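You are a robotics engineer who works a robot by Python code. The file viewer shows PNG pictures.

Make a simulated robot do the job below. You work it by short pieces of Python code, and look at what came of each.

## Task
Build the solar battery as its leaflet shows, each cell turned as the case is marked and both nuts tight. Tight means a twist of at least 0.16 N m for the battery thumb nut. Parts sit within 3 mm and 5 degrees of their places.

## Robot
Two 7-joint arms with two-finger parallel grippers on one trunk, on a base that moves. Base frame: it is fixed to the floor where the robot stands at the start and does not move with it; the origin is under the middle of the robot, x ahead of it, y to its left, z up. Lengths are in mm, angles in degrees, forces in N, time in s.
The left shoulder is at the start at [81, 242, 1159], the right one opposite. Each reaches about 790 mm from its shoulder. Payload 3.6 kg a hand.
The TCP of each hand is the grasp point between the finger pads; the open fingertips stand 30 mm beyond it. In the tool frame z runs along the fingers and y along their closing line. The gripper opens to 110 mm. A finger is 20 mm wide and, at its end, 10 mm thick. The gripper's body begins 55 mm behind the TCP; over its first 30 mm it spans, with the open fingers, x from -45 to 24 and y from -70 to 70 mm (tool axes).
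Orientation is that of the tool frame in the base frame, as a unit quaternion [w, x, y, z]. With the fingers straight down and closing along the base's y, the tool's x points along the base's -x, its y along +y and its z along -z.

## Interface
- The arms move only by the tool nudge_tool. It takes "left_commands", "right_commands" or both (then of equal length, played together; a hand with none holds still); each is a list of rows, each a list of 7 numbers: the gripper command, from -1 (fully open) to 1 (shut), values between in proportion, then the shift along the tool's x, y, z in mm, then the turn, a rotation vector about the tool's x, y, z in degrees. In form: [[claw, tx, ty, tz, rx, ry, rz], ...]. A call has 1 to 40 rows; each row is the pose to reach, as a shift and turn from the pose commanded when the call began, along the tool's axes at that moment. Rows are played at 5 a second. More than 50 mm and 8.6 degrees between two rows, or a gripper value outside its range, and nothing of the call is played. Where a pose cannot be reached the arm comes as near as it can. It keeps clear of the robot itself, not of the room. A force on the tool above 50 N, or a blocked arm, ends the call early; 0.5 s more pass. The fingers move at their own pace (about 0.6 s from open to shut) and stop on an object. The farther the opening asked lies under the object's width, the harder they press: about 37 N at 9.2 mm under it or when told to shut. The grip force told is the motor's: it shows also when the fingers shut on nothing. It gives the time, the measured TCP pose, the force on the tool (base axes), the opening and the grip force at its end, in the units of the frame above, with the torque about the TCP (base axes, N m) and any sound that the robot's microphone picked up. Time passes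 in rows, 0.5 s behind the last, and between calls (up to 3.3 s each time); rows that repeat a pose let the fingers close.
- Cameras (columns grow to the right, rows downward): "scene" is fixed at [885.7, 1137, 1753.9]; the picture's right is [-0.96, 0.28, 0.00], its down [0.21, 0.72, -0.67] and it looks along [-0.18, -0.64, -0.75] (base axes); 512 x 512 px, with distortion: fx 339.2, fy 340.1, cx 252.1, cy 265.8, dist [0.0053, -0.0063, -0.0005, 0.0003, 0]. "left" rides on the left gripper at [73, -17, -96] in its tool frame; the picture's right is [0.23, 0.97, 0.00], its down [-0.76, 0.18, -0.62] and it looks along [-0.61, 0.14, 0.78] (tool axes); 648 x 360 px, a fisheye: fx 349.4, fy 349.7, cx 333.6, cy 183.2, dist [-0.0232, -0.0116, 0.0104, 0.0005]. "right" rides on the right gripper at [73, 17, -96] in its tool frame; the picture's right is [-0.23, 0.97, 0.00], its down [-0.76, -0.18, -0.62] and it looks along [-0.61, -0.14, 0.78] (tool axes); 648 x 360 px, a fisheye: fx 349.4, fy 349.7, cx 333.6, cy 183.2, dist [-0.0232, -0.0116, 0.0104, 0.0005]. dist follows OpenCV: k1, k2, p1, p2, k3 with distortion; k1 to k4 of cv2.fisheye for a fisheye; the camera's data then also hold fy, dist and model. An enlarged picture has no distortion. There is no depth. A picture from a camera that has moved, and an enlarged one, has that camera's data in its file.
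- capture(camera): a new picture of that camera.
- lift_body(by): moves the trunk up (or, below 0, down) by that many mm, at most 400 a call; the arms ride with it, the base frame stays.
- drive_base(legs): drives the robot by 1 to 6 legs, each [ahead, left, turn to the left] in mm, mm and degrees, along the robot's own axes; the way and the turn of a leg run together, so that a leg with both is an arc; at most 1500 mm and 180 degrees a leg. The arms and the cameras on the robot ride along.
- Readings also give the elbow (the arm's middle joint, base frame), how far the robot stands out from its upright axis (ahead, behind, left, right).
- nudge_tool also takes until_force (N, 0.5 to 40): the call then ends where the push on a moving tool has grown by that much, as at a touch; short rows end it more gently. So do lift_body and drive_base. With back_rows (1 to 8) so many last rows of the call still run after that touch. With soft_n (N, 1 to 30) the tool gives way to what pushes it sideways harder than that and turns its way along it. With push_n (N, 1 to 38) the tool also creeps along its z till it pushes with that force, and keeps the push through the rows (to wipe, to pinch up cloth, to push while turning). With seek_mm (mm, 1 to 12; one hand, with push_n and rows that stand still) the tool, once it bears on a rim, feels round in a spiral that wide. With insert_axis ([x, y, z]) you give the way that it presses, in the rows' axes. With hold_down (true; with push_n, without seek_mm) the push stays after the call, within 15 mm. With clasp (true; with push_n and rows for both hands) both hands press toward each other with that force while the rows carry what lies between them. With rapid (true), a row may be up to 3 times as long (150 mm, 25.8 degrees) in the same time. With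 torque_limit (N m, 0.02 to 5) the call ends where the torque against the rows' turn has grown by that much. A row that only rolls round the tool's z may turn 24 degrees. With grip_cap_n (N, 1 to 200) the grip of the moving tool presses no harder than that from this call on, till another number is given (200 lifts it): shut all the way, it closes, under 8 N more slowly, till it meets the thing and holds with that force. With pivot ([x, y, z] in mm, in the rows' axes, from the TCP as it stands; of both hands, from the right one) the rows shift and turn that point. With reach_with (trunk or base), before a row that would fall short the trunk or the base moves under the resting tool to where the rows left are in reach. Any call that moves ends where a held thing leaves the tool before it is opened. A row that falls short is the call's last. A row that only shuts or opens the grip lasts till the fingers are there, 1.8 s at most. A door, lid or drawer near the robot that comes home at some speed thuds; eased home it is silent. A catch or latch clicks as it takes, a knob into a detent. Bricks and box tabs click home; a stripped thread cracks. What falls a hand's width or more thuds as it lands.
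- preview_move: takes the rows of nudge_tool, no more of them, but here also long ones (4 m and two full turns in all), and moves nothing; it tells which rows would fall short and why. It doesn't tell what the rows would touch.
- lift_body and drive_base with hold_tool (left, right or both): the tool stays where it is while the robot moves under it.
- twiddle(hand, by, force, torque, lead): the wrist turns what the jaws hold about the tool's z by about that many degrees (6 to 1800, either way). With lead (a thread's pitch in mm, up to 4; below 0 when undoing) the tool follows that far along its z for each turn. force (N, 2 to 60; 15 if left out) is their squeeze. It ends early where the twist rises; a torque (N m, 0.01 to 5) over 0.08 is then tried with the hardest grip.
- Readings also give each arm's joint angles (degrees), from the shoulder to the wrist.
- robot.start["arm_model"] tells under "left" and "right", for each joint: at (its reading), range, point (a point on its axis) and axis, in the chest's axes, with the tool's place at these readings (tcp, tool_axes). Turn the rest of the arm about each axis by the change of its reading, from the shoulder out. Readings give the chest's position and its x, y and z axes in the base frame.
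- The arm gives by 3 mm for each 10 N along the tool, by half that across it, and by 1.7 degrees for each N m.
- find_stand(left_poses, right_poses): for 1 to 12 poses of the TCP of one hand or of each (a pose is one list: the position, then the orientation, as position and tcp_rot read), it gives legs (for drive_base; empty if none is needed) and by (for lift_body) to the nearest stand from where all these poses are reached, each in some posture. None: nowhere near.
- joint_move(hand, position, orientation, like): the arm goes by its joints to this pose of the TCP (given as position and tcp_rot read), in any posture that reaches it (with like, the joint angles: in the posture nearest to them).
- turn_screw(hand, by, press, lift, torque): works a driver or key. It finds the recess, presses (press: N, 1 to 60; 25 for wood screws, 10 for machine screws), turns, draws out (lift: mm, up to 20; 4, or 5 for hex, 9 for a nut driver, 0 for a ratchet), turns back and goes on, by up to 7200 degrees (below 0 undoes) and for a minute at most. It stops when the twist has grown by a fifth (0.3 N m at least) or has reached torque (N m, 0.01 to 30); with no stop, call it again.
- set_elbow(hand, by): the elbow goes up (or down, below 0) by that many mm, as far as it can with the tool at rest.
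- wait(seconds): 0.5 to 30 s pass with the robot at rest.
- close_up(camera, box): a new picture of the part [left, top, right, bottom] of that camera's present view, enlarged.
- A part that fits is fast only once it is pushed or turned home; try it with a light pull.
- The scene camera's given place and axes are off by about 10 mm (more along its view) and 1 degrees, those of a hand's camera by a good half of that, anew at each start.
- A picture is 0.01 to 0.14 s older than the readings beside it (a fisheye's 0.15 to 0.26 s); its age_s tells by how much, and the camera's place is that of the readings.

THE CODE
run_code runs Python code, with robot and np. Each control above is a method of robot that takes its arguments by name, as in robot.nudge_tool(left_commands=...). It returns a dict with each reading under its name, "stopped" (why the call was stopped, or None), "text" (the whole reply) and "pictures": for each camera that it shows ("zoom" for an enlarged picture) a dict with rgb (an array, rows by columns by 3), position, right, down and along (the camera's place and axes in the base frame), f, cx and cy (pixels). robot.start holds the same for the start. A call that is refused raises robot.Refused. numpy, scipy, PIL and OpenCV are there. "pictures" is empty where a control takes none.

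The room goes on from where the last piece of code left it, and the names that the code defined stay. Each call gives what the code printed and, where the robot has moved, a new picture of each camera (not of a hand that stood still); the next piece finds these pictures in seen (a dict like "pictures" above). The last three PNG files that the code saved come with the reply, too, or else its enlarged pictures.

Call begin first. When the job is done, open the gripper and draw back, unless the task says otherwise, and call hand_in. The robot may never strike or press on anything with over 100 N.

Request:
begin()

```text
The code runs in /workdir/runs/start0.
time_s: 0.0
left_position: [196.3, 578.8, 1240.2]
left_tcp_rot: [0.001, 0.0, 1.0, 0.0]
left_wrist_force: [-0.5, -0.3, 0.8]
left_ft_torque: [0.01, 0.01, 0.01]
left_gripper_width: 109.9
left_finger_force: 0.2
left_joint angles: [137.0, 10.9, 62.4, 95.1, 5.1, 128.3, 14.6]
left_elbow: [311.1, 324.9, 1353.9]
right_position: [406.4, 62.5, 1215.6]
right_tcp_rot: [-0.001, 0.0, 1.0, 0.0]
right_wrist_force: [-0.6, 0.2, -0.1]
right_ft_torque: [-0.03, 0.01, 0.0]
right_gripper_width: 110.1
right_finger_force: 0.0
right_joint angles: [140.3, -0.6, -94.5, 75.9, -88.9, 117.2, -142.5]
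right_elbow: [321.5, -207.4, 1361.7]
trunk travel left (down, up): [-275.0, 488.0]
robot x, y, heading: [-0.7, 2.2, 0.1]
stands out: [465.0, 279.0, 649.0, 295.0]
chest position: [62.9, 0.3, 1161.1]
chest axes: [[0.9852, 0.0, -0.1713], [0.0, 1.0, -0.0002], [0.1713, 0.0002, 0.9852]]
at 0 s; pictures: scene, right, left
```

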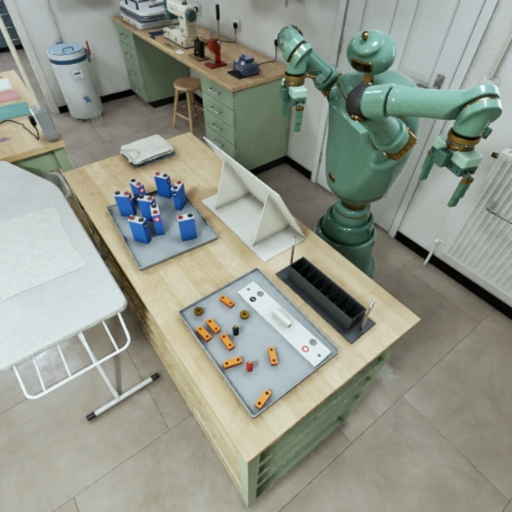

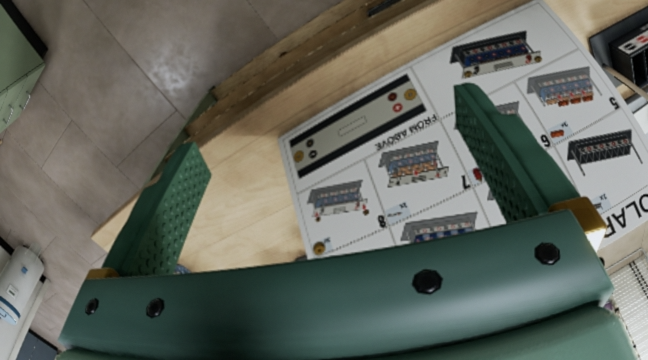

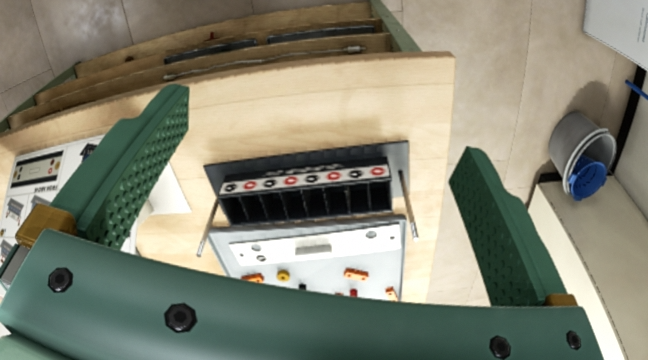

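```python
import json
print(robot.start.keys())
print(robot.start['arm_model'])
for k,v in robot.start['pictures'].items():
    print(k,{a:b for a,b in v.items() if a!='rgb'})
r=robot.close_up(camera='scene',box=[170,240,390,430])
r=robot.close_up(camera='scene',box=[95,150,235,280])
r=robot.close_up(camera='right',box=[270,0,648,260])
print(r['text'])
```

```text
dict_keys(['stopped', 'text', 'time_s', 'left_position', 'left_tcp_rot', 'left_wrist_force', 'left_ft_torque', 'left_gripper_width', 'left_finger_force', 'left_joint angles', 'left_elbow', 'right_position', 'right_tcp_rot', 'right_wrist_force', 'right_ft_torque', 'right_gripper_width', 'right_finger_force', 'right_joint angles', 'right_elbow', 'trunk travel left (down, up)', 'robot x, y, heading', 'stands out', 'chest position', 'chest axes', 'pictures', 'arm_model'])
{'left': {'at': [137.04, 10.9, 62.39, 95.09, 5.07, 128.27, 14.59], 'range': [[-66.0, 170.0], [-23.0, 147.0], [-147.0, 147.0], [2.0, 144.0], [-164.0, 164.0], [-164.0, 164.0], [-172.0, 172.0]], 'point': [[19.4, 173.4, 0.2], [19.4, 241.5, 0.2], [82.0, 259.2, 67.5], [214.8, 325.8, 230.2], [186.0, 411.9, 263.4], [85.9, 578.3, 288.7], [95.3, 578.3, 234.5]], 'axis': [[0.0, -1.0, -0.0002], [-0.7322, -0.0002, 0.6811], [-0.6688, -0.189, -0.719], [-0.5891, -0.4553, 0.6676], [0.511, -0.8499, -0.1287], [-0.3004, -0.8381, 0.4553], [-0.1713, -0.0001, 0.9852]], 'slides': [False, False, False, False, False, False, False], 'tcp': [118.5, 578.3, 101.5], 'tool_axes': [[-0.9852, -0.0001, -0.1713], [-0.0001, 1.0, 0.0001], [0.1713, 0.0001, -0.9852]]}, 'right': {'at': [140.32, -0.61, -94.54, 75.89, -88.85, 117.24, -142.53], 'range': [[-66.0, 170.0], [-23.0, 147.0], [-147.0, 147.0], [2.0, 144.0], [-164.0, 164.0], [-164.0, 164.0], [-172.0, 172.0]], 'point': [[19.4, -173.9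, 0.2], [19.4, -242.0, 0.1], [79.1, -241.0, 72.2], [220.0, -209.6, 238.7], [256.9, -127.1, 272.9], [297.6, 62.7, 298.6], [307.0, 62.8, 244.4]], 'axis': [[0.0, -1.0, -0.0002], [0.77, 0.0002, -0.6381], [0.638, 0.0104, 0.7699], [-0.7681, 0.0789, 0.6354], [0.208, 0.9693, 0.1311], [-0.4336, 0.6878, -0.5822], [0.1705, 0.0007, -0.9854]], 'slides': [False, False, False, False, False, False, False], 'tcp': [330.0, 62.9, 111.4], 'tool_axes': [[-0.9854, 0.0004, -0.1705], [0.0002, 1.0, 0.0007], [0.1705, 0.0007, -0.9854]]}}
scene {'position': array([ 885.7, 1137. , 1753.9]), 'right': array([-0.9612,  0.276 ,  0.    ]), 'down': array([ 0.2061,  0.7177, -0.6651]), 'along': array([-0.1836, -0.6393, -0.7467]), 'f': 339.2, 'cx': 252.1, 'cy': 265.8, 'fy': 340.1, 'dist': array([ 0.0053, -0.0063, -0.0005,  0.0003,  0.    ]), 'model': 'radial', 'age_s': 0.116}
right {'position': array([ 334.5,   79.4, 1310.8]), 'right': array([ 2.263e-01,  9.741e-01, -1.000e-04]), 'down': array([ 0.7628, -0.1771,  0.6218]), 'along': array([ 0.6057, -0.1407, -0.7831]), 'f': 349.4, 'cx': 333.6, 'cy': 183.2, 'fy': 349.7, 'dist': array([-0.0232, -0.0116,  0.0104,  0.0005]), 'model': 'fisheye', 'age_s': 0.195}
left {'position': array([ 123.7,  561.8, 1337.2]), 'right': array([-0.227 ,  0.9739, -0.0016]), 'down': array([0.7607, 0.1784, 0.6242]), 'along': array([ 0.6082,  0.1405, -0.7813]), 'f': 349.4, 'cx': 333.6, 'cy': 183.2, 'fy': 349.7, 'dist': array([-0.0232, -0.0116,  0.0104,  0.0005]), 'model': 'fisheye', 'age_s': 0.243}
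1.04 times; it has an f, cx and cy of its own
at 0 s; pictures: 002_zoom.png, 003_zoom.png, 004_zoom.png
```

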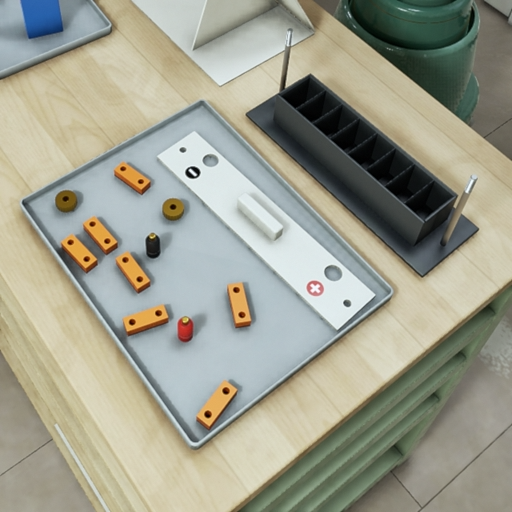

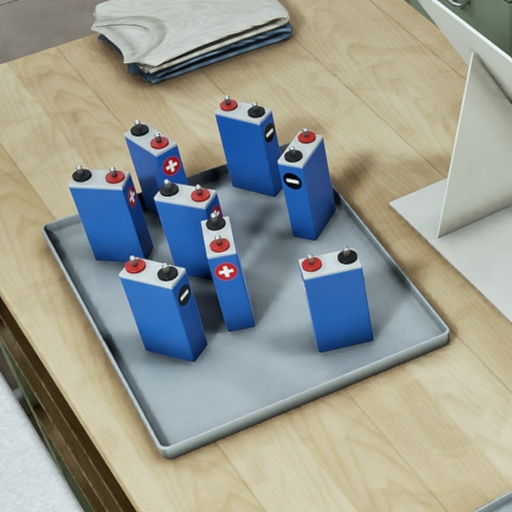

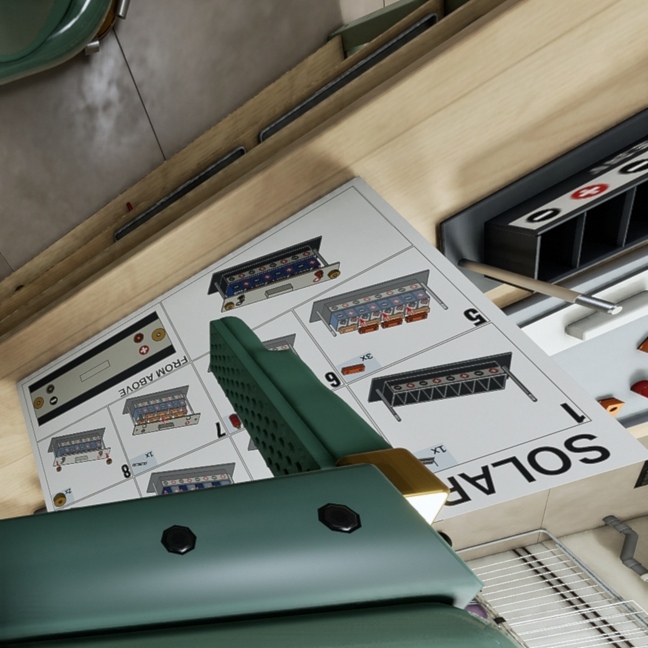

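```python
import cv2, numpy as np
from scipy.spatial.transform import Rotation as Rot
from PIL import Image
np.set_printoptions(precision=2,suppress=True,linewidth=160)
def ray(p,u,v):
    K=np.array([[p['f'],0,p['cx']],[0,p.get('fy',p['f']),p['cy']],[0,0,1.]])
    pt=np.array([[[u,v]]],float)
    m=p.get('model',None)
    if m=='fisheye': x,y=cv2.fisheye.undistortPoints(pt,K,np.array(p['dist'],float))[0,0]
    elif m=='radial': x,y=cv2.undistortPoints(pt,K,np.array(p['dist'],float))[0,0]
    else: x,y=(u-p['cx'])/p['f'],(v-p['cy'])/p.get('fy',p['f'])
    d=x*np.array(p['right'])+y*np.array(p['down'])+np.array(p['along'])
    return np.array(p['position'],float),d/np.linalg.norm(d)
def onz(p,u,v,z):
    o,d=ray(p,u,v); return o+d*(z-o[2])/d[2]
def tri(*obs):
    A=np.zeros((3,3));b=np.zeros(3);rs=[]
    for p,u,v in obs:
        o,d=ray(p,u,v);M=np.eye(3)-np.outer(d,d);A+=M;b+=M@o;rs.append((o,M))
    X=np.linalg.solve(A,b)
    return X,np.array([np.linalg.norm(M@(X-o)) for o,M in rs])
def proj(p,X):
    X=np.atleast_2d(np.array(X,float))-np.array(p['position'])
    Rm=np.array([p['right'],p['down'],p['along']])
    c=np.linalg.solve(Rm.T,X.T).T
    K=np.array([[p['f'],0,p['cx']],[0,p.get('fy',p['f']),p['cy']],[0,0,1.]])
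    m=p.get('model',None)
    if m=='fisheye':
        r=np.hypot(c[:,0],c[:,1]);th=np.arctan2(r,c[:,2]);k=p['dist']
        td=th*(1+k[0]*th**2+k[1]*th**4+k[2]*th**6+k[3]*th**8)
        return np.stack([K[0,0]*td*c[:,0]/r+K[0,2],K[1,1]*td*c[:,1]/r+K[1,2]],1)
    if m=='radial':
        return cv2.projectPoints(c,np.zeros(3),np.zeros(3),K,np.array(p['dist'],float))[0][:,0]
    return np.stack([K[0,0]*c[:,0]/c[:,2]+K[0,2],K[1,1]*c[:,1]/c[:,2]+K[1,2]],1)
S0=robot.start['pictures']
s,l,rr=S0['scene'],S0['left'],S0['right']
print('table corner',tri((s,420,319),(l,454,54)))
print('base corner',tri((s,375.5,323),(l,409,141)))
print('base corner2',tri((s,293,263),(l,204,166)))
print('rod tip L',tri((s,373.5,301),(l,415,236)))
print('rod tip R',tri((s,294.5,238),(l,198,256)))
print(r['pictures'].keys(), {a:b for a,b in r['pictures']['zoom'].items() if a!='rgb'})
r=robot.close_up(camera='left',box=[180,120,440,300])
```

```text
table corner (array([227.58, 744.21, 876.95]), array([15.37, 15.37]))
base corner (array([375.03, 725.81, 887.94]), array([13.39, 13.39]))
base corner2 (array([519.63, 405.96, 855.67]), array([8.65, 8.65]))
rod tip L (array([ 431.53,  733.13, 1031.09]), array([10.94, 10.94]))
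rod tip R (array([ 549.9 ,  448.08, 1028.3 ]), array([4.79, 4.79]))
dict_keys(['zoom']) {'position': array([ 334.5,   79.4, 1310.8]), 'right': array([ 0.23,  0.97, -0.  ]), 'down': array([ 0.76, -0.18,  0.62]), 'along': array([ 0.61, -0.14, -0.78]), 'f': 364.5, 'cx': 74.8, 'cy': 430.6, 'age_s': 0.195}
at 0 s; pictures: 005_zoom.png
```

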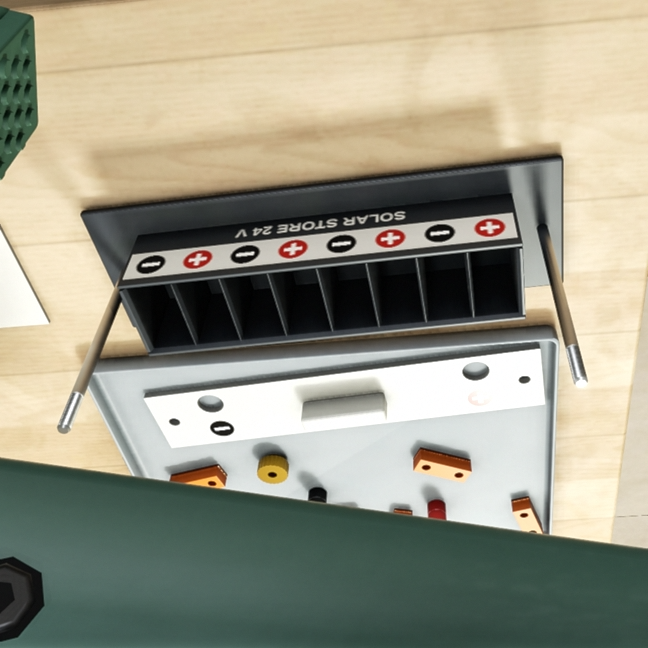

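```python
print('leaflet corners')
z=r['pictures']['zoom']
print(tri((s,305,238),(rr,632,250)) )
for uv in [(205,138),(305,238),(264,261),(202,200),(420,319),(249,461),(62,172),(190,133),(375,323),(362,338),(276,274)]:
    print(uv,onz(s,*uv,870))
for uv in [(454,54),(409,141),(204,166),(190,212)]:
    print(uv,onz(l,*uv,870))
for uv in [(280,137),(541,1),(91,238)]:
    print(uv,onz(rr,*uv,870))
ST={'last':robot.start,'grip':{'left':-1,'right':-1}}
def upd(res):
    ST['last']=res; return res
def q2R(q): return Rot.from_quat([q[1],q[2],q[3],q[0]]).as_matrix()
def R2q(R):
    q=Rot.from_matrix(R).as_quat(); return [float(q[3]),float(q[0]),float(q[1]),float(q[2])]
def pose(h):
    L=ST['last']; return np.array(L[h+'_position'],float),q2R(L[h+'_tcp_rot'])
R0=np.diag([-1.,1,-1])
def Rz(a): return Rot.from_euler('z',a,degrees=True).as_matrix()
def Ry(a): return Rot.from_euler('y',a,degrees=True).as_matrix()
def Rx(a): return Rot.from_euler('x',a,degrees=True).as_matrix()
def down(yaw,tilt=0): return Rz(yaw)@Ry(-tilt)@R0   # tilt>0: fingers point ahead
def yawof(R): return np.degrees(np.arctan2(-R[0,1],R[1,1]))
def brief(h,res=None):
    L=res or ST['last']
    R=q2R(L[h+'_tcp_rot'])
    print(h,'t',L['time_s'],'p',L[h+'_position'],'yaw %.1f'%yawof(R),'z',R[:,2].round(3),'F',L[h+'_wrist_force'],'T',L[h+'_ft_torque'],'w',L[h+'_gripper_width'],'gf',L[h+'_finger_force'],'stop',L['stopped'])
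def mkrows(h,wps,grip,step=40,astep=7.5):
    p0,Ra=pose(h); rows=[]; pp,Rp=p0,Ra
    for p,R in wps:
        p=np.array(p,float); R=Rp if R is None else R
        rv=Rot.from_matrix(Rp.T@R).as_rotvec()
        n=max(1,int(np.ceil(max(np.linalg.norm(p-pp)/step,np.degrees(np.linalg.norm(rv))/astep))))
        for i in range(1,n+1):
            pi=pp+(p-pp)*i/n; Ri=Rp@Rot.from_rotvec(rv*i/n).as_matrix()
            rows.append([float(grip)]+[float(x) for x in Ra.T@(pi-p0)]+[float(x) for x in Rot.from_matrix(Ra.T@Ri).as_rotvec(degrees=True)])
        pp,Rp=p,R
    return rows
def prev(h,wps):
    rows=mkrows(h,wps,ST['grip'][h],step=60,astep=15)
    res=robot.preview_move(**{h+'_commands':rows}); print(res['text']); return res
print(prev('right',[((300,100,1250),down(20,20))]).keys())
```

```text
leaflet corners
(array([ 607.27,  442.28, 1099.84]), array([87.05, 87.05]))
(205, 138) [ 658.85 -546.92  870.  ]
(305, 238) [438.51 300.92 870.  ]
(264, 261) [621.69 370.07 870.  ]
(202, 200) [769.12 -33.97 870.  ]
(420, 319) [234.71 731.14 870.  ]
(249, 461) [841.47 956.82 870.  ]
(62, 172) [1352.91 -417.94  870.  ]
(190, 133) [ 725.85 -621.76  870.  ]
(375, 323) [374.11 705.92 870.  ]
(362, 338) [436.66 741.14 870.  ]
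(276, 274) [600.21 438.73 870.  ]
(454, 54) [219.16 759.29 870.  ]
(409, 141) [376.3  743.19 870.  ]
(204, 166) [501.52 418.54 870.  ]
(190, 212) [622.52 387.06 870.  ]
(280, 137) [572.69 -57.25 870.  ]
(541, 1) [429.47 349.1  870.  ]
(91, 238) [ 706.56 -593.42  870.  ]
every row is in reach
dict_keys(['stopped', 'text', 'every row is in reach', 'pictures'])
at 0 s; pictures: scene
```

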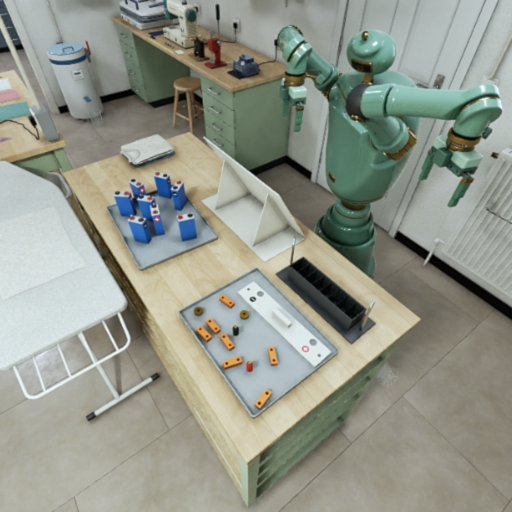

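```python
def go(h,wps,grip=None,step=40,astep=7.5,hold=0,verbose=True,**kw):
    if grip is None: grip=ST['grip'][h]
    ST['grip'][h]=grip
    rows=mkrows(h,wps,grip,step,astep)
    rows+= [rows[-1]]*hold
    assert len(rows)<=40,len(rows)
    res=upd(robot.nudge_tool(**{h+'_commands':rows},**kw))
    if verbose: brief(h,res)
    return res
W=[((380,70,1230),down(33,22))]
prev('right',W)
res=go('right',W)
print(res['text'])
```

```text
every row is in reach
right t 1.6 p [379.7, 71.7, 1228.3] yaw 33.0 z [ 0.32  0.21 -0.93] F [-0.8, 0.3, 0.5] T [0.01, 0.02, -0.03] w 110.1 gf 0.0 stop None
time_s: 1.6
left_position: [195.8, 578.5, 1240.5]
left_tcp_rot: [0.001, 0.0, 1.0, 0.0]
left_wrist_force: [-0.5, 0.4, 0.0]
left_ft_torque: [0.0, -0.01, 0.0]
left_gripper_width: 109.9
left_finger_force: 0.0
left_joint angles: [137.1, 10.9, 62.4, 95.1, 5.0, 128.3, 14.6]
left_elbow: [311.1, 324.9, 1353.9]
right_position: [379.7, 71.7, 1228.3]
right_tcp_rot: [0.185, -0.279, 0.941, 0.055]
right_wrist_force: [-0.8, 0.3, 0.5]
right_ft_torque: [0.01, 0.02, -0.03]
right_gripper_width: 110.1
right_finger_force: 0.0
right_joint angles: [141.9, 7.8, -85.7, 97.7, -96.7, 98.7, -149.6]
right_elbow: [310.9, -254.5, 1368.0]
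right joints allow a turn about the tool's z of: [350.0, -20.0]
trunk travel left (down, up): [-275.0, 488.0]
robot x, y, heading: [-0.7, 2.2, 0.1]
stands out: [432.0, 279.0, 649.0, 312.0]
chest position: [62.6, 0.2, 1161.1]
chest axes: [[0.9853, 0.0, -0.171], [0.0, 1.0, -0.0001], [0.171, 0.0001, 0.9853]]
at 2 s; pictures: scene, right
```

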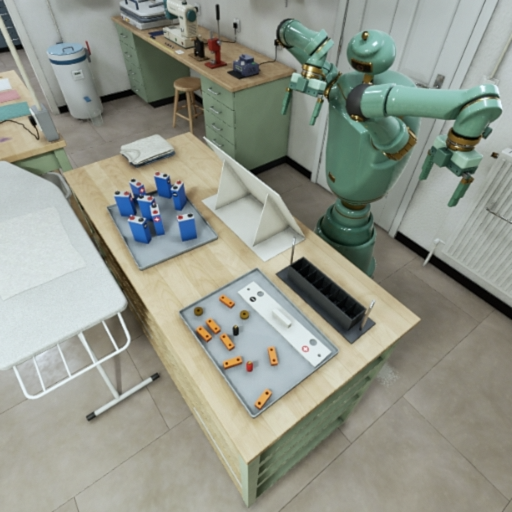

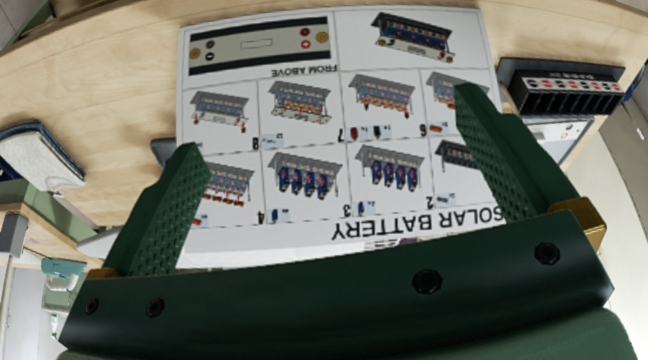

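```python
def zoom(cam,box,name=None,rot=False):
    z=robot.close_up(camera=cam,box=[int(b) for b in box])['pictures']['zoom']
    if name:
        a=z['rgb'][::-1,::-1] if rot else z['rgb']
        Image.fromarray(np.ascontiguousarray(a)).save(name)
    return z
def mosaic(zs,name,rot=True,cols=2):
    ims=[np.ascontiguousarray(z['rgb'][::-1,::-1] if rot else z['rgb']) for z in zs]
    H=max(i.shape[0] for i in ims);W=max(i.shape[1] for i in ims)
    rows=(len(ims)+cols-1)//cols
    M=np.zeros((rows*H,cols*W,3),np.uint8)
    for k,i in enumerate(ims): M[(k//cols)*H:(k//cols)*H+i.shape[0],(k%cols)*W:(k%cols)*W+i.shape[1]]=i
    Image.fromarray(M).save(name)
a=[zoom('right',b) for b in ([340,130,448,238],[250,130,358,238],[170,135,278,243],[330,50,438,158])]
mosaic(a,'a.png')
a=[zoom('right',b) for b in ([245,55,353,163],[170,60,278,168],[175,0,345,100],[350,0,470,100])]
mosaic(a,'b.png')
```

```text
at 2 s; pictures: a.png, b.png
```

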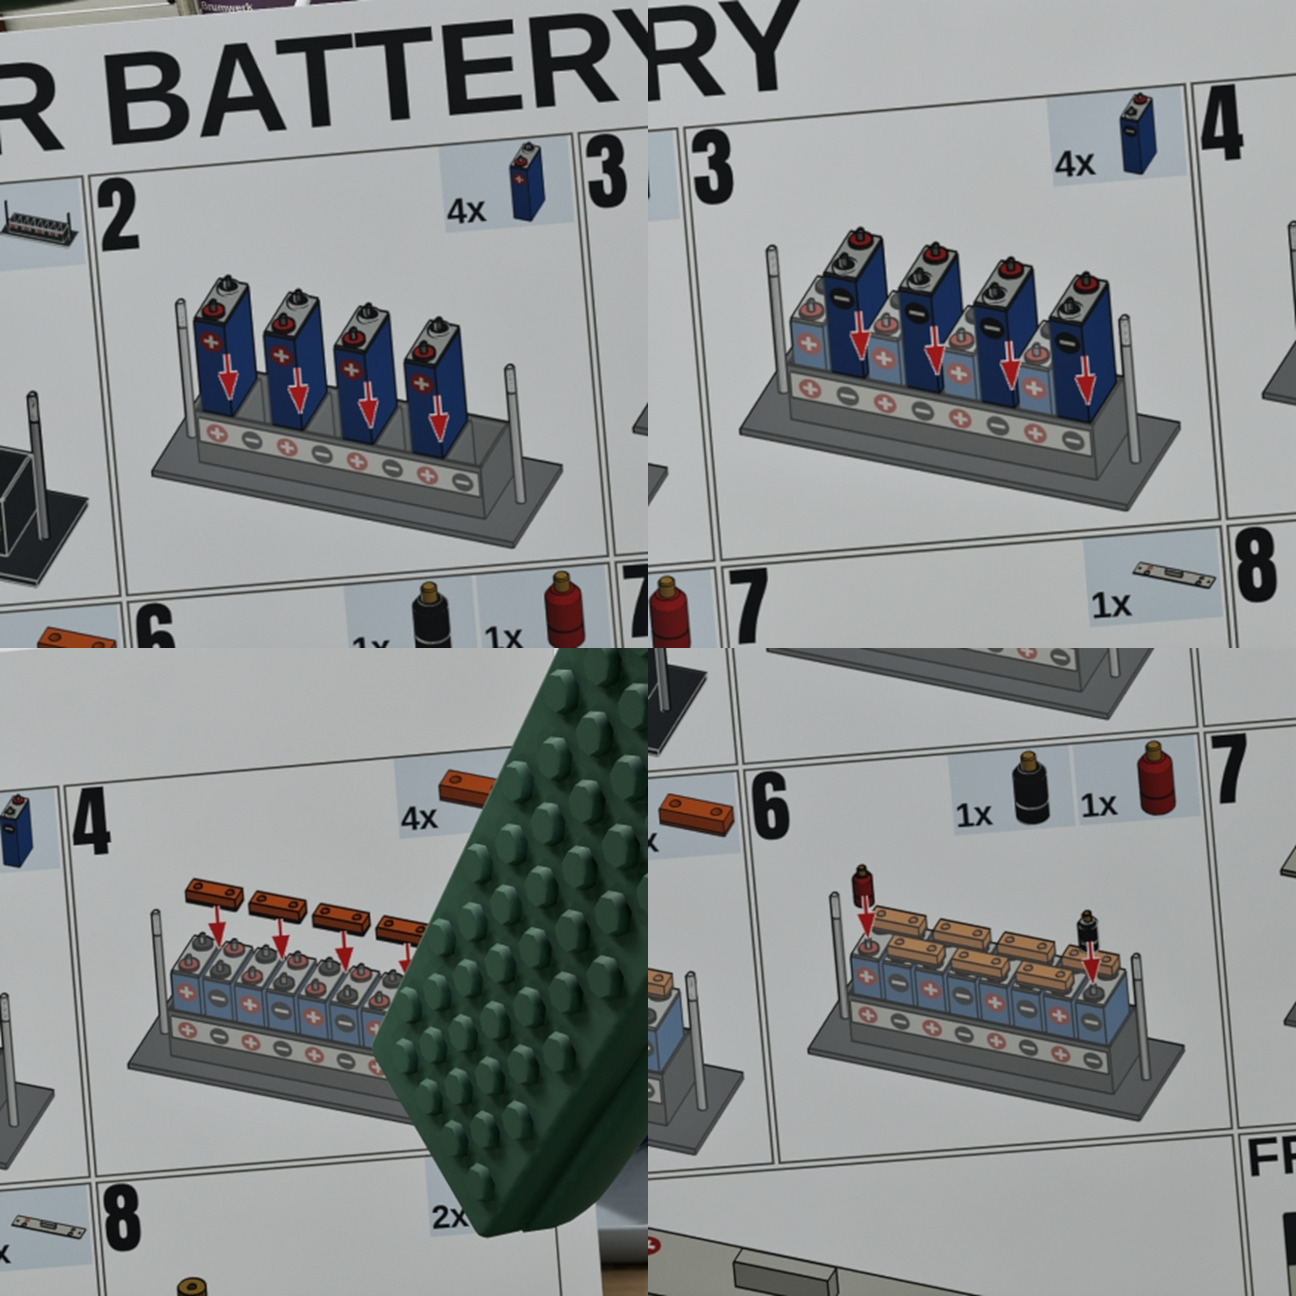

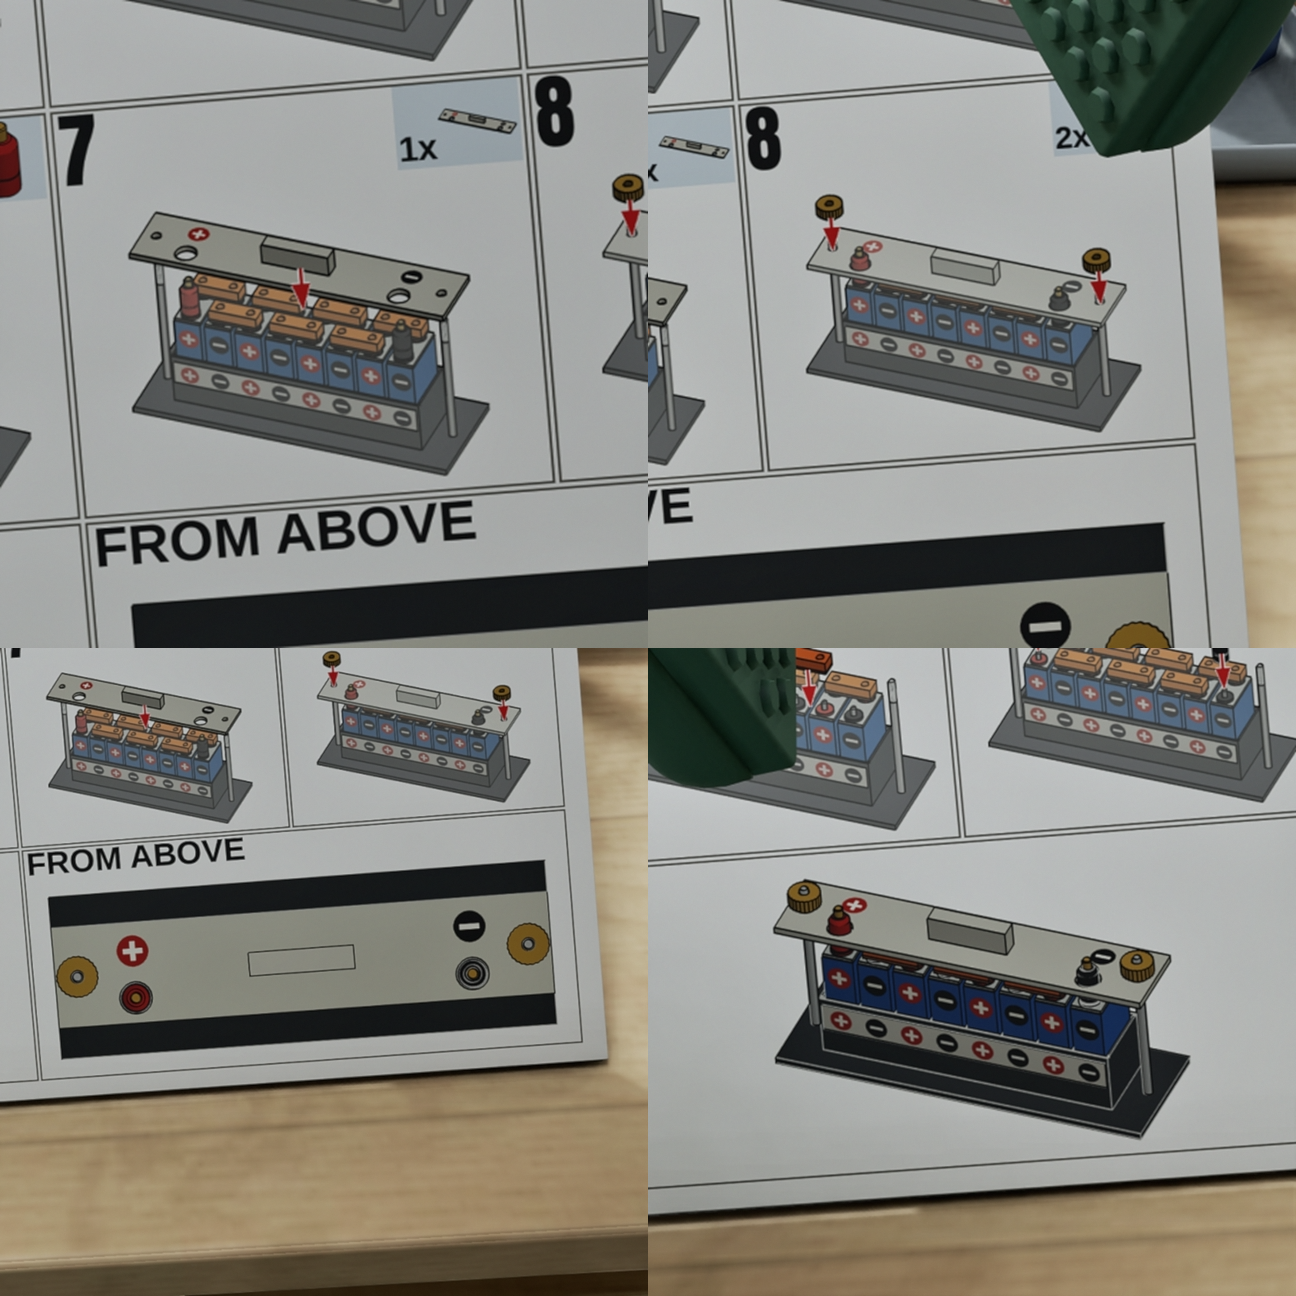

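```python
TA=20.0
def T2B(u,v,z): return Rz(TA)@np.array([u,v,z],float)
def B2T(p): return Rz(-TA)@np.array(p,float)
def onv(p,a,b,v):
    o,d=ray(p,a,b);o=B2T(o);d=B2T(d);return o+d*(v-o[1])/d[1]
r1=seen['right']
print('leaf bottom',[B2T(tri((rr,*a),(r1,*b))[0]) for a,b in [((280,137),(179,29)),((541,1),(481,7))]])
print(onv(s,205,138,-250),onv(s,305,238,180))
for uv in [(400,238),(512,315),(290,160),(320,180),(345,275),(375,265),(318,222),(248,505),(392,352),(87,417),(157,376),(430,262)]:
    print(uv,B2T(onz(s,*uv,0)))
for uv in [(107,208),(138,270),(217,238),(185,180),(180,312),(254,418),(337,351),(257,268)]:
    print('tray',uv,B2T(onz(s,*uv,880)))
for uv in [(123,194),(137,183),(162,174),(177,184),(147,199),(155,211),(136,220),(186,217)]:
    print('cell',uv,B2T(onz(s,*uv,975)))
res=go('right',[((380,70,1230),down(52,22))])
a=[zoom('right',b) for b in ([320,40,428,148],[330,120,438,228])]
mosaic(a,'a.png')
```

```text
leaf bottom [array([ 488.23, -215.87,  948.43]), array([526.15, 190.38, 858.07])]
[ 688.64 -250.   1157.4 ] [567.68 180.   935.95]
(400, 238) [-752.47  -73.12    0.  ]
(512, 315) [-747.95  764.37    0.  ]
(290, 160) [ -785.74 -1378.06     0.  ]
(320, 180) [-788.69 -968.57    0.  ]
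(345, 275) [-156.54  -61.61    0.  ]
(375, 265) [-391.04   -2.83    0.  ]
(318, 222) [-383.2  -564.92    0.  ]
(248, 505) [1116.55  591.63    0.  ]
(392, 352) [ 46.08 492.14   0.  ]
(87, 417) [1553.82 -169.39    0.  ]
(157, 376) [1180.82 -158.89    0.  ]
(430, 262) [-723.08  204.22    0.  ]
tray (107, 208) [1055.82 -464.19  880.  ]
tray (138, 270) [1089.53  -77.49  880.  ]
tray (217, 238) [787.74 -52.62 880.  ]
tray (185, 180) [ 705.09 -451.63  880.  ]
tray (180, 312) [1054.56  159.03  880.  ]
tray (254, 418) [1054.49  544.19  880.  ]
tray (337, 351) [758.5  536.25 880.  ]
tray (257, 268) [755.68 153.95 880.  ]
cell (123, 194) [ 994.96 -376.27  975.  ]
cell (137, 183) [ 923.32 -411.92  975.  ]
cell (162, 174) [ 816.35 -410.93  975.  ]
cell (177, 184) [ 799.48 -313.84  975.  ]
cell (147, 199) [ 934.4  -294.53  975.  ]
cell (155, 211) [ 940.56 -212.92  975.  ]
cell (136, 220) [1015.51 -206.79  975.  ]
cell (186, 217) [ 866.49 -118.42  975.  ]
right t 2.6 p [380.5, 70.5, 1231.2] yaw 51.9 z [ 0.23  0.29 -0.93] F [0.0, 0.2, -0.2] T [-0.02, -0.01, 0.0] w 110.1 gf 0.0 stop None
at 3 s; pictures: scene, right, a.png
```

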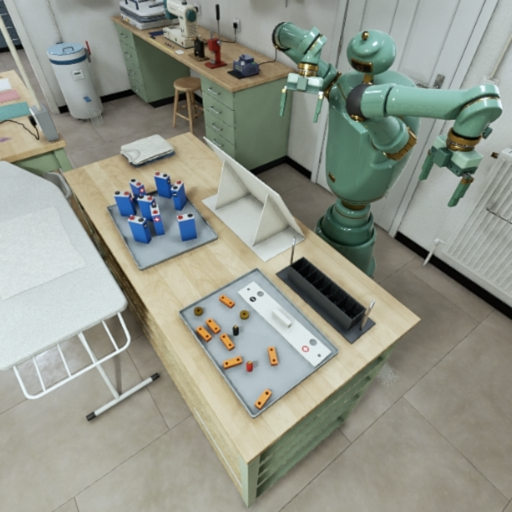

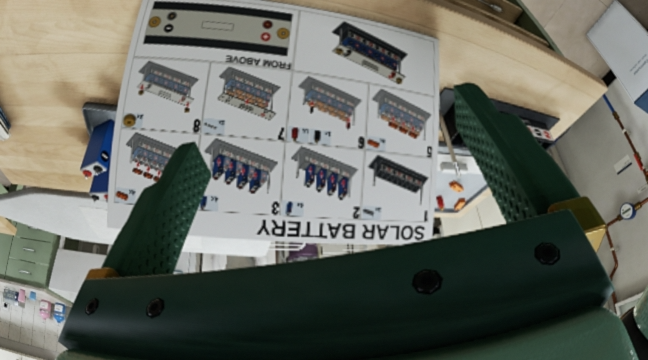

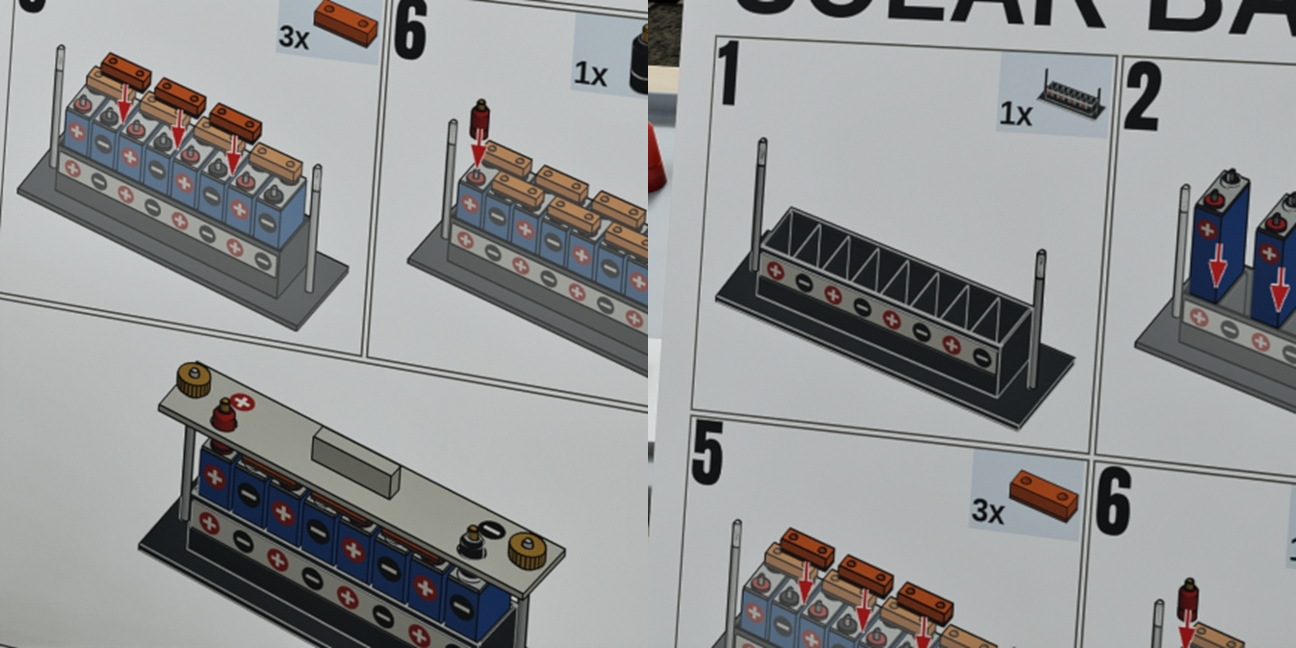

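```python
r2=seen['right']
z=zoom('scene',[190,120,340,270],'a.png')
print('top R',[ (B2T(x[0]),x[1]) for x in [tri((s,205,138),(r2,108,228))]])
print('top L',[ (B2T(x[0]),x[1]) for x in [tri((s,279,196),(r2,432,238)),tri((s,279,196),(rr,632,250))]])
print('bot L',[ (B2T(x[0]),x[1]) for x in [tri((s,305,238),(r2,438,39))]])
def P7(p,R): return [float(x) for x in p]+R2q(R)
for h in ['right']:
  for yaw in (-70,20,110):
    poses=[P7(T2B(*c,z),down(yaw)) for c in [(995,-376),(816,-411),(1015,-207),(866,-118)] for z in (950,1100)]
    print(h,yaw,robot.find_stand(**{h+'_poses':poses})['text'])
```

```text
top R [(array([ 687.78, -243.51, 1149.51]), array([10.19, 10.19]))]
top L [(array([ 662.77,  167.9 , 1141.6 ]), array([21.87, 21.87])), (array([ 680.21,  123.41, 1144.11]), array([23.66, 23.66]))]
bot L [(array([515.01, 158.39, 888.99]), array([19.18, 19.18]))]
right -70 legs: [[300.0, -150.0, 0.0], [0.0, 0.0, 90.0]]
by: 0.0
right 20 legs: [[300.0, -150.0, 0.0], [0.0, 0.0, 90.0]]
by: 0.0
right 110 legs: [[300.0, -150.0, 0.0], [0.0, 0.0, 90.0]]
by: 0.0
at 3 s; pictures: scene, a.png
```

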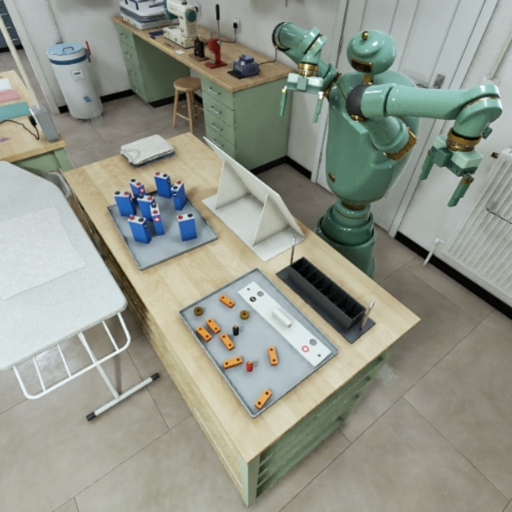

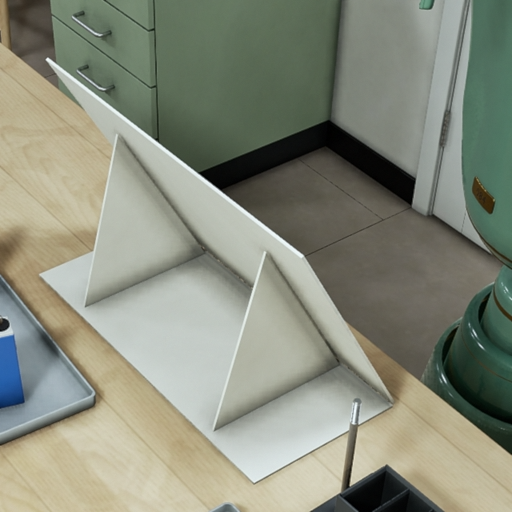

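```python
res=go('right',[((380,20,1250),down(0,0))])
res=upd(robot.lift_body(by=120)); print(res['text'])
```

```text
right t 4.6 p [380.9, 18.9, 1249.7] yaw 0.0 z [-0.01 -0.   -1.  ] F [-1.3, -1.0, -0.1] T [0.0, -0.01, -0.01] w 110.1 gf 0.1 stop None
time_s: 6.6
left_position: [197.0, 577.5, 1360.5]
left_tcp_rot: [0.0, 0.0, 1.0, 0.0]
left_wrist_force: [0.9, 0.1, 0.1]
left_ft_torque: [0.02, 0.03, 0.0]
left_gripper_width: 109.9
left_finger_force: 0.0
left_joint angles: [126.1, 11.1, 61.1, 92.2, 4.2, 137.5, 11.1]
left_elbow: [296.7, 328.6, 1448.0]
right_position: [380.4, 19.0, 1369.4]
right_tcp_rot: [-0.004, 0.0, 1.0, -0.001]
right_wrist_force: [0.3, 0.1, 0.2]
right_ft_torque: [-0.03, 0.01, -0.02]
right_gripper_width: 110.1
right_finger_force: 0.0
right_joint angles: [139.1, 5.4, -96.7, 76.3, -88.2, 122.5, -150.7]
right_elbow: [274.0, -242.1, 1497.0]
trunk travel left (down, up): [-395.0, 368.0]
robot x, y, heading: [-0.6, 2.2, 0.1]
stands out: [439.0, 279.0, 649.0, 306.0]
chest position: [29.0, 0.2, 1279.1]
chest axes: [[0.9969, 0.0, -0.0782], [0.0, 1.0, -0.0003], [0.0782, 0.0003, 0.9969]]
at 7 s; pictures: scene, right, left
```

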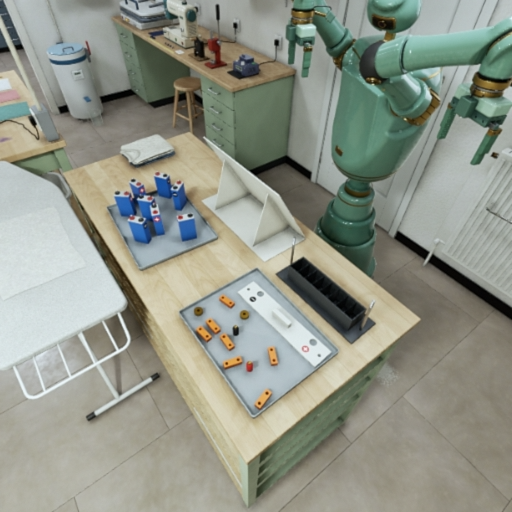

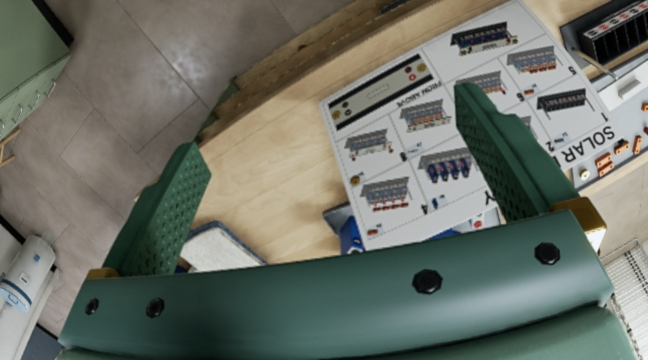

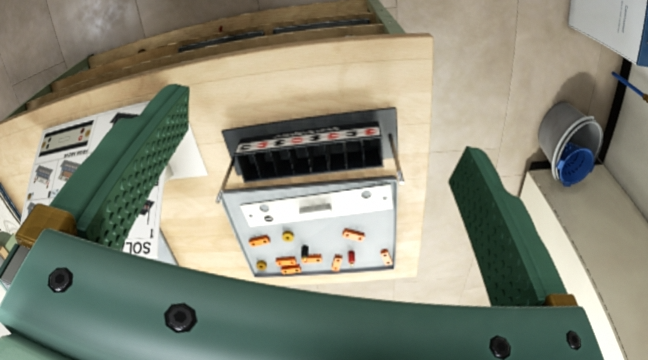

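```python
z=zoom('scene',[290,170,440,320],'a.png')
z=zoom('left',[200,0,460,120],'b.png')
l2=seen['left']
print('table corner',[ (B2T(x[0]),x[1]) for x in [tri((l,454,54),(l2,432,35))]])
def stand(h,poses):
    r=robot.find_stand(**{h+'_poses':[P7(*x) for x in poses]}); print(r['text'].replace('\n',' ')); return r
cells0=[(995,-376),(816,-411),(1015,-207),(866,-118)]
stand('right',[(T2B(*c,z),down(20)) for c in cells0 for z in (950,1100)])
stand('right',[(T2B(*c,z),down(20)) for c in cells0+[(646,230),(646,500)] for z in (950,1100)])
stand('left',[(T2B(*c,z),down(20)) for c in cells0+[(646,230),(646,500)] for z in (950,1100)])
stand('right',[(T2B(*c,z),down(20)) for c in [(1015,-207)] for z in (950,1100)])
stand('right',[(T2B(*c,z),down(20)) for c in [(1300,-207)] for z in (950,1100)])
```

```text
table corner [(array([474.84, 644.61, 847.1 ]), array([2.07, 2.07]))]
legs: [[300.0, -150.0, 0.0], [0.0, 0.0, 90.0]] by: -100.0
legs: None by: None
legs: None by: None
legs: [[1200.0, 750.0, 0.0]] by: 0.0
legs: [[1200.0, 750.0, 0.0]] by: 0.0
at 7 s; pictures: scene, a.png, b.png
```

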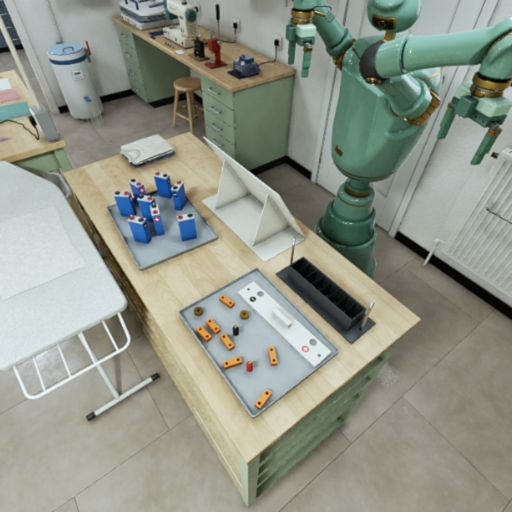

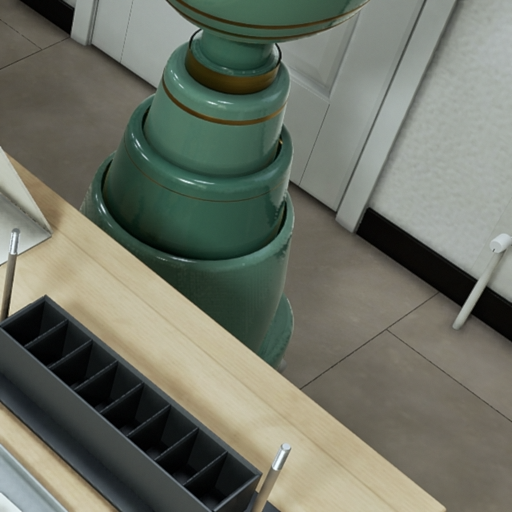

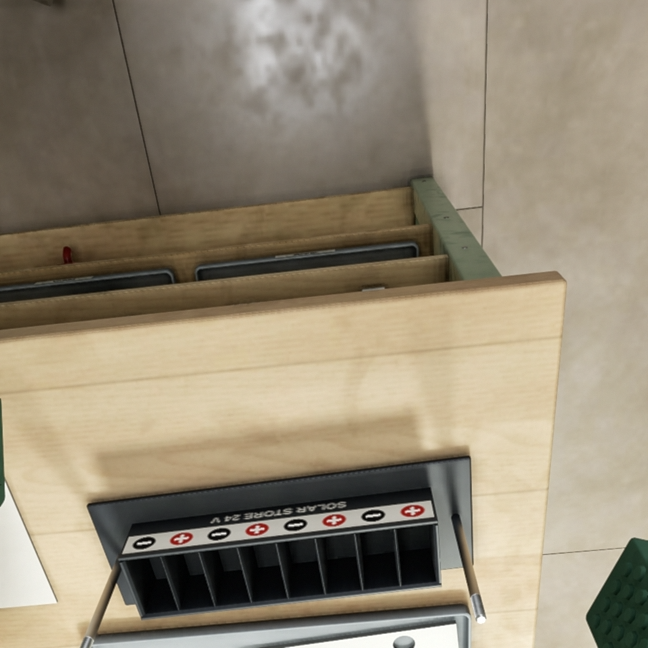

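```python
zz=z
print('leg foot',B2T(onz(z,431,176,0)),B2T(onz(z,412,180,0)))
def base():
    x,y,hd=ST['last']['robot x, y, heading']; t=B2T([x,y,0]); return t[0],t[1],hd-TA
def drive_to(u,v,hd=None,**kw):
    x,y,h0=ST['last']['robot x, y, heading']
    d=Rz(-h0)@(T2B(u,v,0)-np.array([x,y,0]))
    legs=[]
    if np.linalg.norm(d)>3: legs.append([float(d[0]),float(d[1]),0.])
    if hd is not None and abs(hd+TA-h0)>1: legs.append([0.,0.,float(hd+TA-h0)])
    res=upd(robot.drive_base(legs=legs,**kw)); print('base',np.round(base(),1),'t',res['time_s'],'stop',res['stopped']); return res
res=upd(robot.drive_base(legs=[[0,0,85]])); print(res['text'])
res=drive_to(150,-330); print(res['text'])
```

```text
leg foot [518.8  627.36   0.  ] [520.84 594.81   0.  ]
time_s: 10.5
left_position: [-561.2, 243.1, 1360.9]
left_tcp_rot: [0.001, -0.677, 0.736, 0.0]
left_wrist_force: [-0.5, 0.5, 0.4]
left_ft_torque: [-0.01, -0.02, 0.03]
left_gripper_width: 109.9
left_finger_force: 0.1
left_joint angles: [126.2, 11.2, 61.1, 92.3, 4.3, 137.4, 11.0]
left_elbow: [-299.6, 320.6, 1447.1]
right_position: [11.3, 381.2, 1368.9]
right_tcp_rot: [-0.003, -0.678, 0.735, -0.003]
right_wrist_force: [0.1, -0.6, 0.4]
right_ft_torque: [-0.03, -0.02, 0.01]
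right_gripper_width: 110.1
right_finger_force: 0.0
right_joint angles: [139.2, 5.3, -96.7, 76.2, -88.2, 122.6, -150.8]
right_elbow: [260.8, 252.2, 1497.8]
trunk travel left (down, up): [-393.0, 370.0]
robot x, y, heading: [-0.7, 2.0, 85.6]
stands out: [437.0, 317.0, 649.0, 306.0]
chest position: [2.1, 27.9, 1279.7]
chest axes: [[0.0818, 0.9936, -0.0773], [-0.9966, 0.0821, -0.0004], [0.0059, 0.0771, 0.997]]
base [ 144.9 -331.2   65.4] t 13.6 stop None
time_s: 13.6
left_position: [-309.0, -20.1, 1360.8]
left_tcp_rot: [0.001, -0.677, 0.736, 0.0]
left_wrist_force: [0.2, -0.3, -0.3]
left_ft_torque: [0.02, 0.0, -0.01]
left_gripper_width: 109.9
left_finger_force: 0.0
left_joint angles: [126.2, 11.2, 61.0, 92.2, 4.3, 137.4, 11.0]
left_elbow: [-49.7, 60.8, 1447.3]
right_position: [262.8, 118.6, 1369.2]
right_tcp_rot: [-0.003, -0.678, 0.735, -0.003]
right_wrist_force: [0.1, 0.1, 0.9]
right_ft_torque: [0.04, -0.03, -0.03]
right_gripper_width: 110.1
right_finger_force: 0.0
right_joint angles: [139.2, 5.3, -96.7, 76.2, -88.2, 122.6, -150.8]
right_elbow: [512.4, -8.8, 1494.3]
trunk travel left (down, up): [-393.0, 370.0]
robot x, y, heading: [249.4, -261.7, 85.4]
stands out: [437.0, 279.0, 648.0, 307.0]
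chest position: [253.2, -234.2, 1280.2]
chest axes: [[0.0804, 0.9938, -0.077], [-0.9967, 0.0806, 0.0002], [0.0064, 0.0767, 0.997]]
at 14 s; pictures: scene, right, left
```

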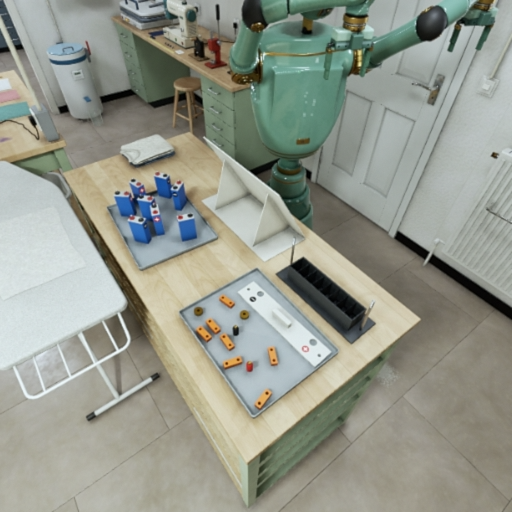

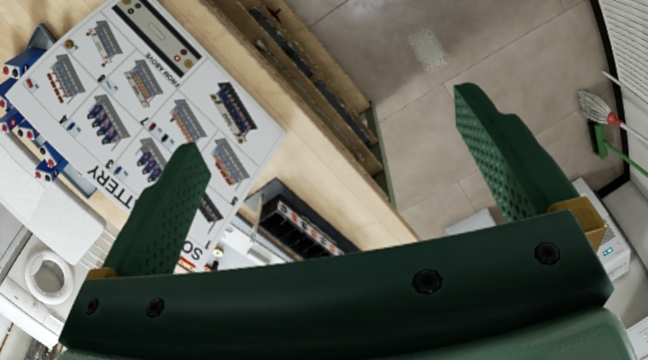

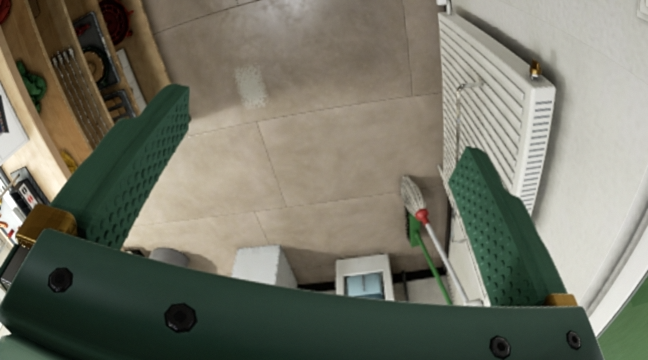

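```python
def D(yaw,tilt=0): return down(yaw+TA,tilt)
def tp(h='right'):
    p,R=pose(h); return B2T(p),Rz(-TA)@R
def brief(h,res=None):
    L=res or ST['last']
    R=Rz(-TA)@q2R(L[h+'_tcp_rot'])
    print(h[0],'t',L['time_s'],'p',B2T(L[h+'_position']).round(1),'yaw %.1f'%yawof(R),'z',R[:,2].round(3),'F',B2T(L[h+'_wrist_force']).round(1),'T',B2T(L[h+'_ft_torque']).round(2),'w',L[h+'_gripper_width'],'gf',L[h+'_finger_force'],'stop',L['stopped'])
def jinfo(h='right'):
    L=ST['last']; print('  joints',L[h+'_joint angles'],'elbow',B2T(L[h+'_elbow']).round(0),'chest',B2T(L['chest position']).round(0),L.get(h+" joints allow a turn about the tool's z of"))
res=drive_to(185,-330)
W=[(T2B(600,0,1330),D(40)),(T2B(800,-280,1250),D(0))]
prev('right',W)
```

```text
base [ 185.3 -328.7   65.3] t 15.1 stop None
right hand would fall short: row 11 (row 11: joint 1, 7 at its end (1 is at the shoulder); short by 54.0 mm and 6.0 degrees; another posture of the arm reaches the last pose; with reach_with the robot looks for a place from which the rows are in reach)
at 15 s; pictures: scene, right, left
```

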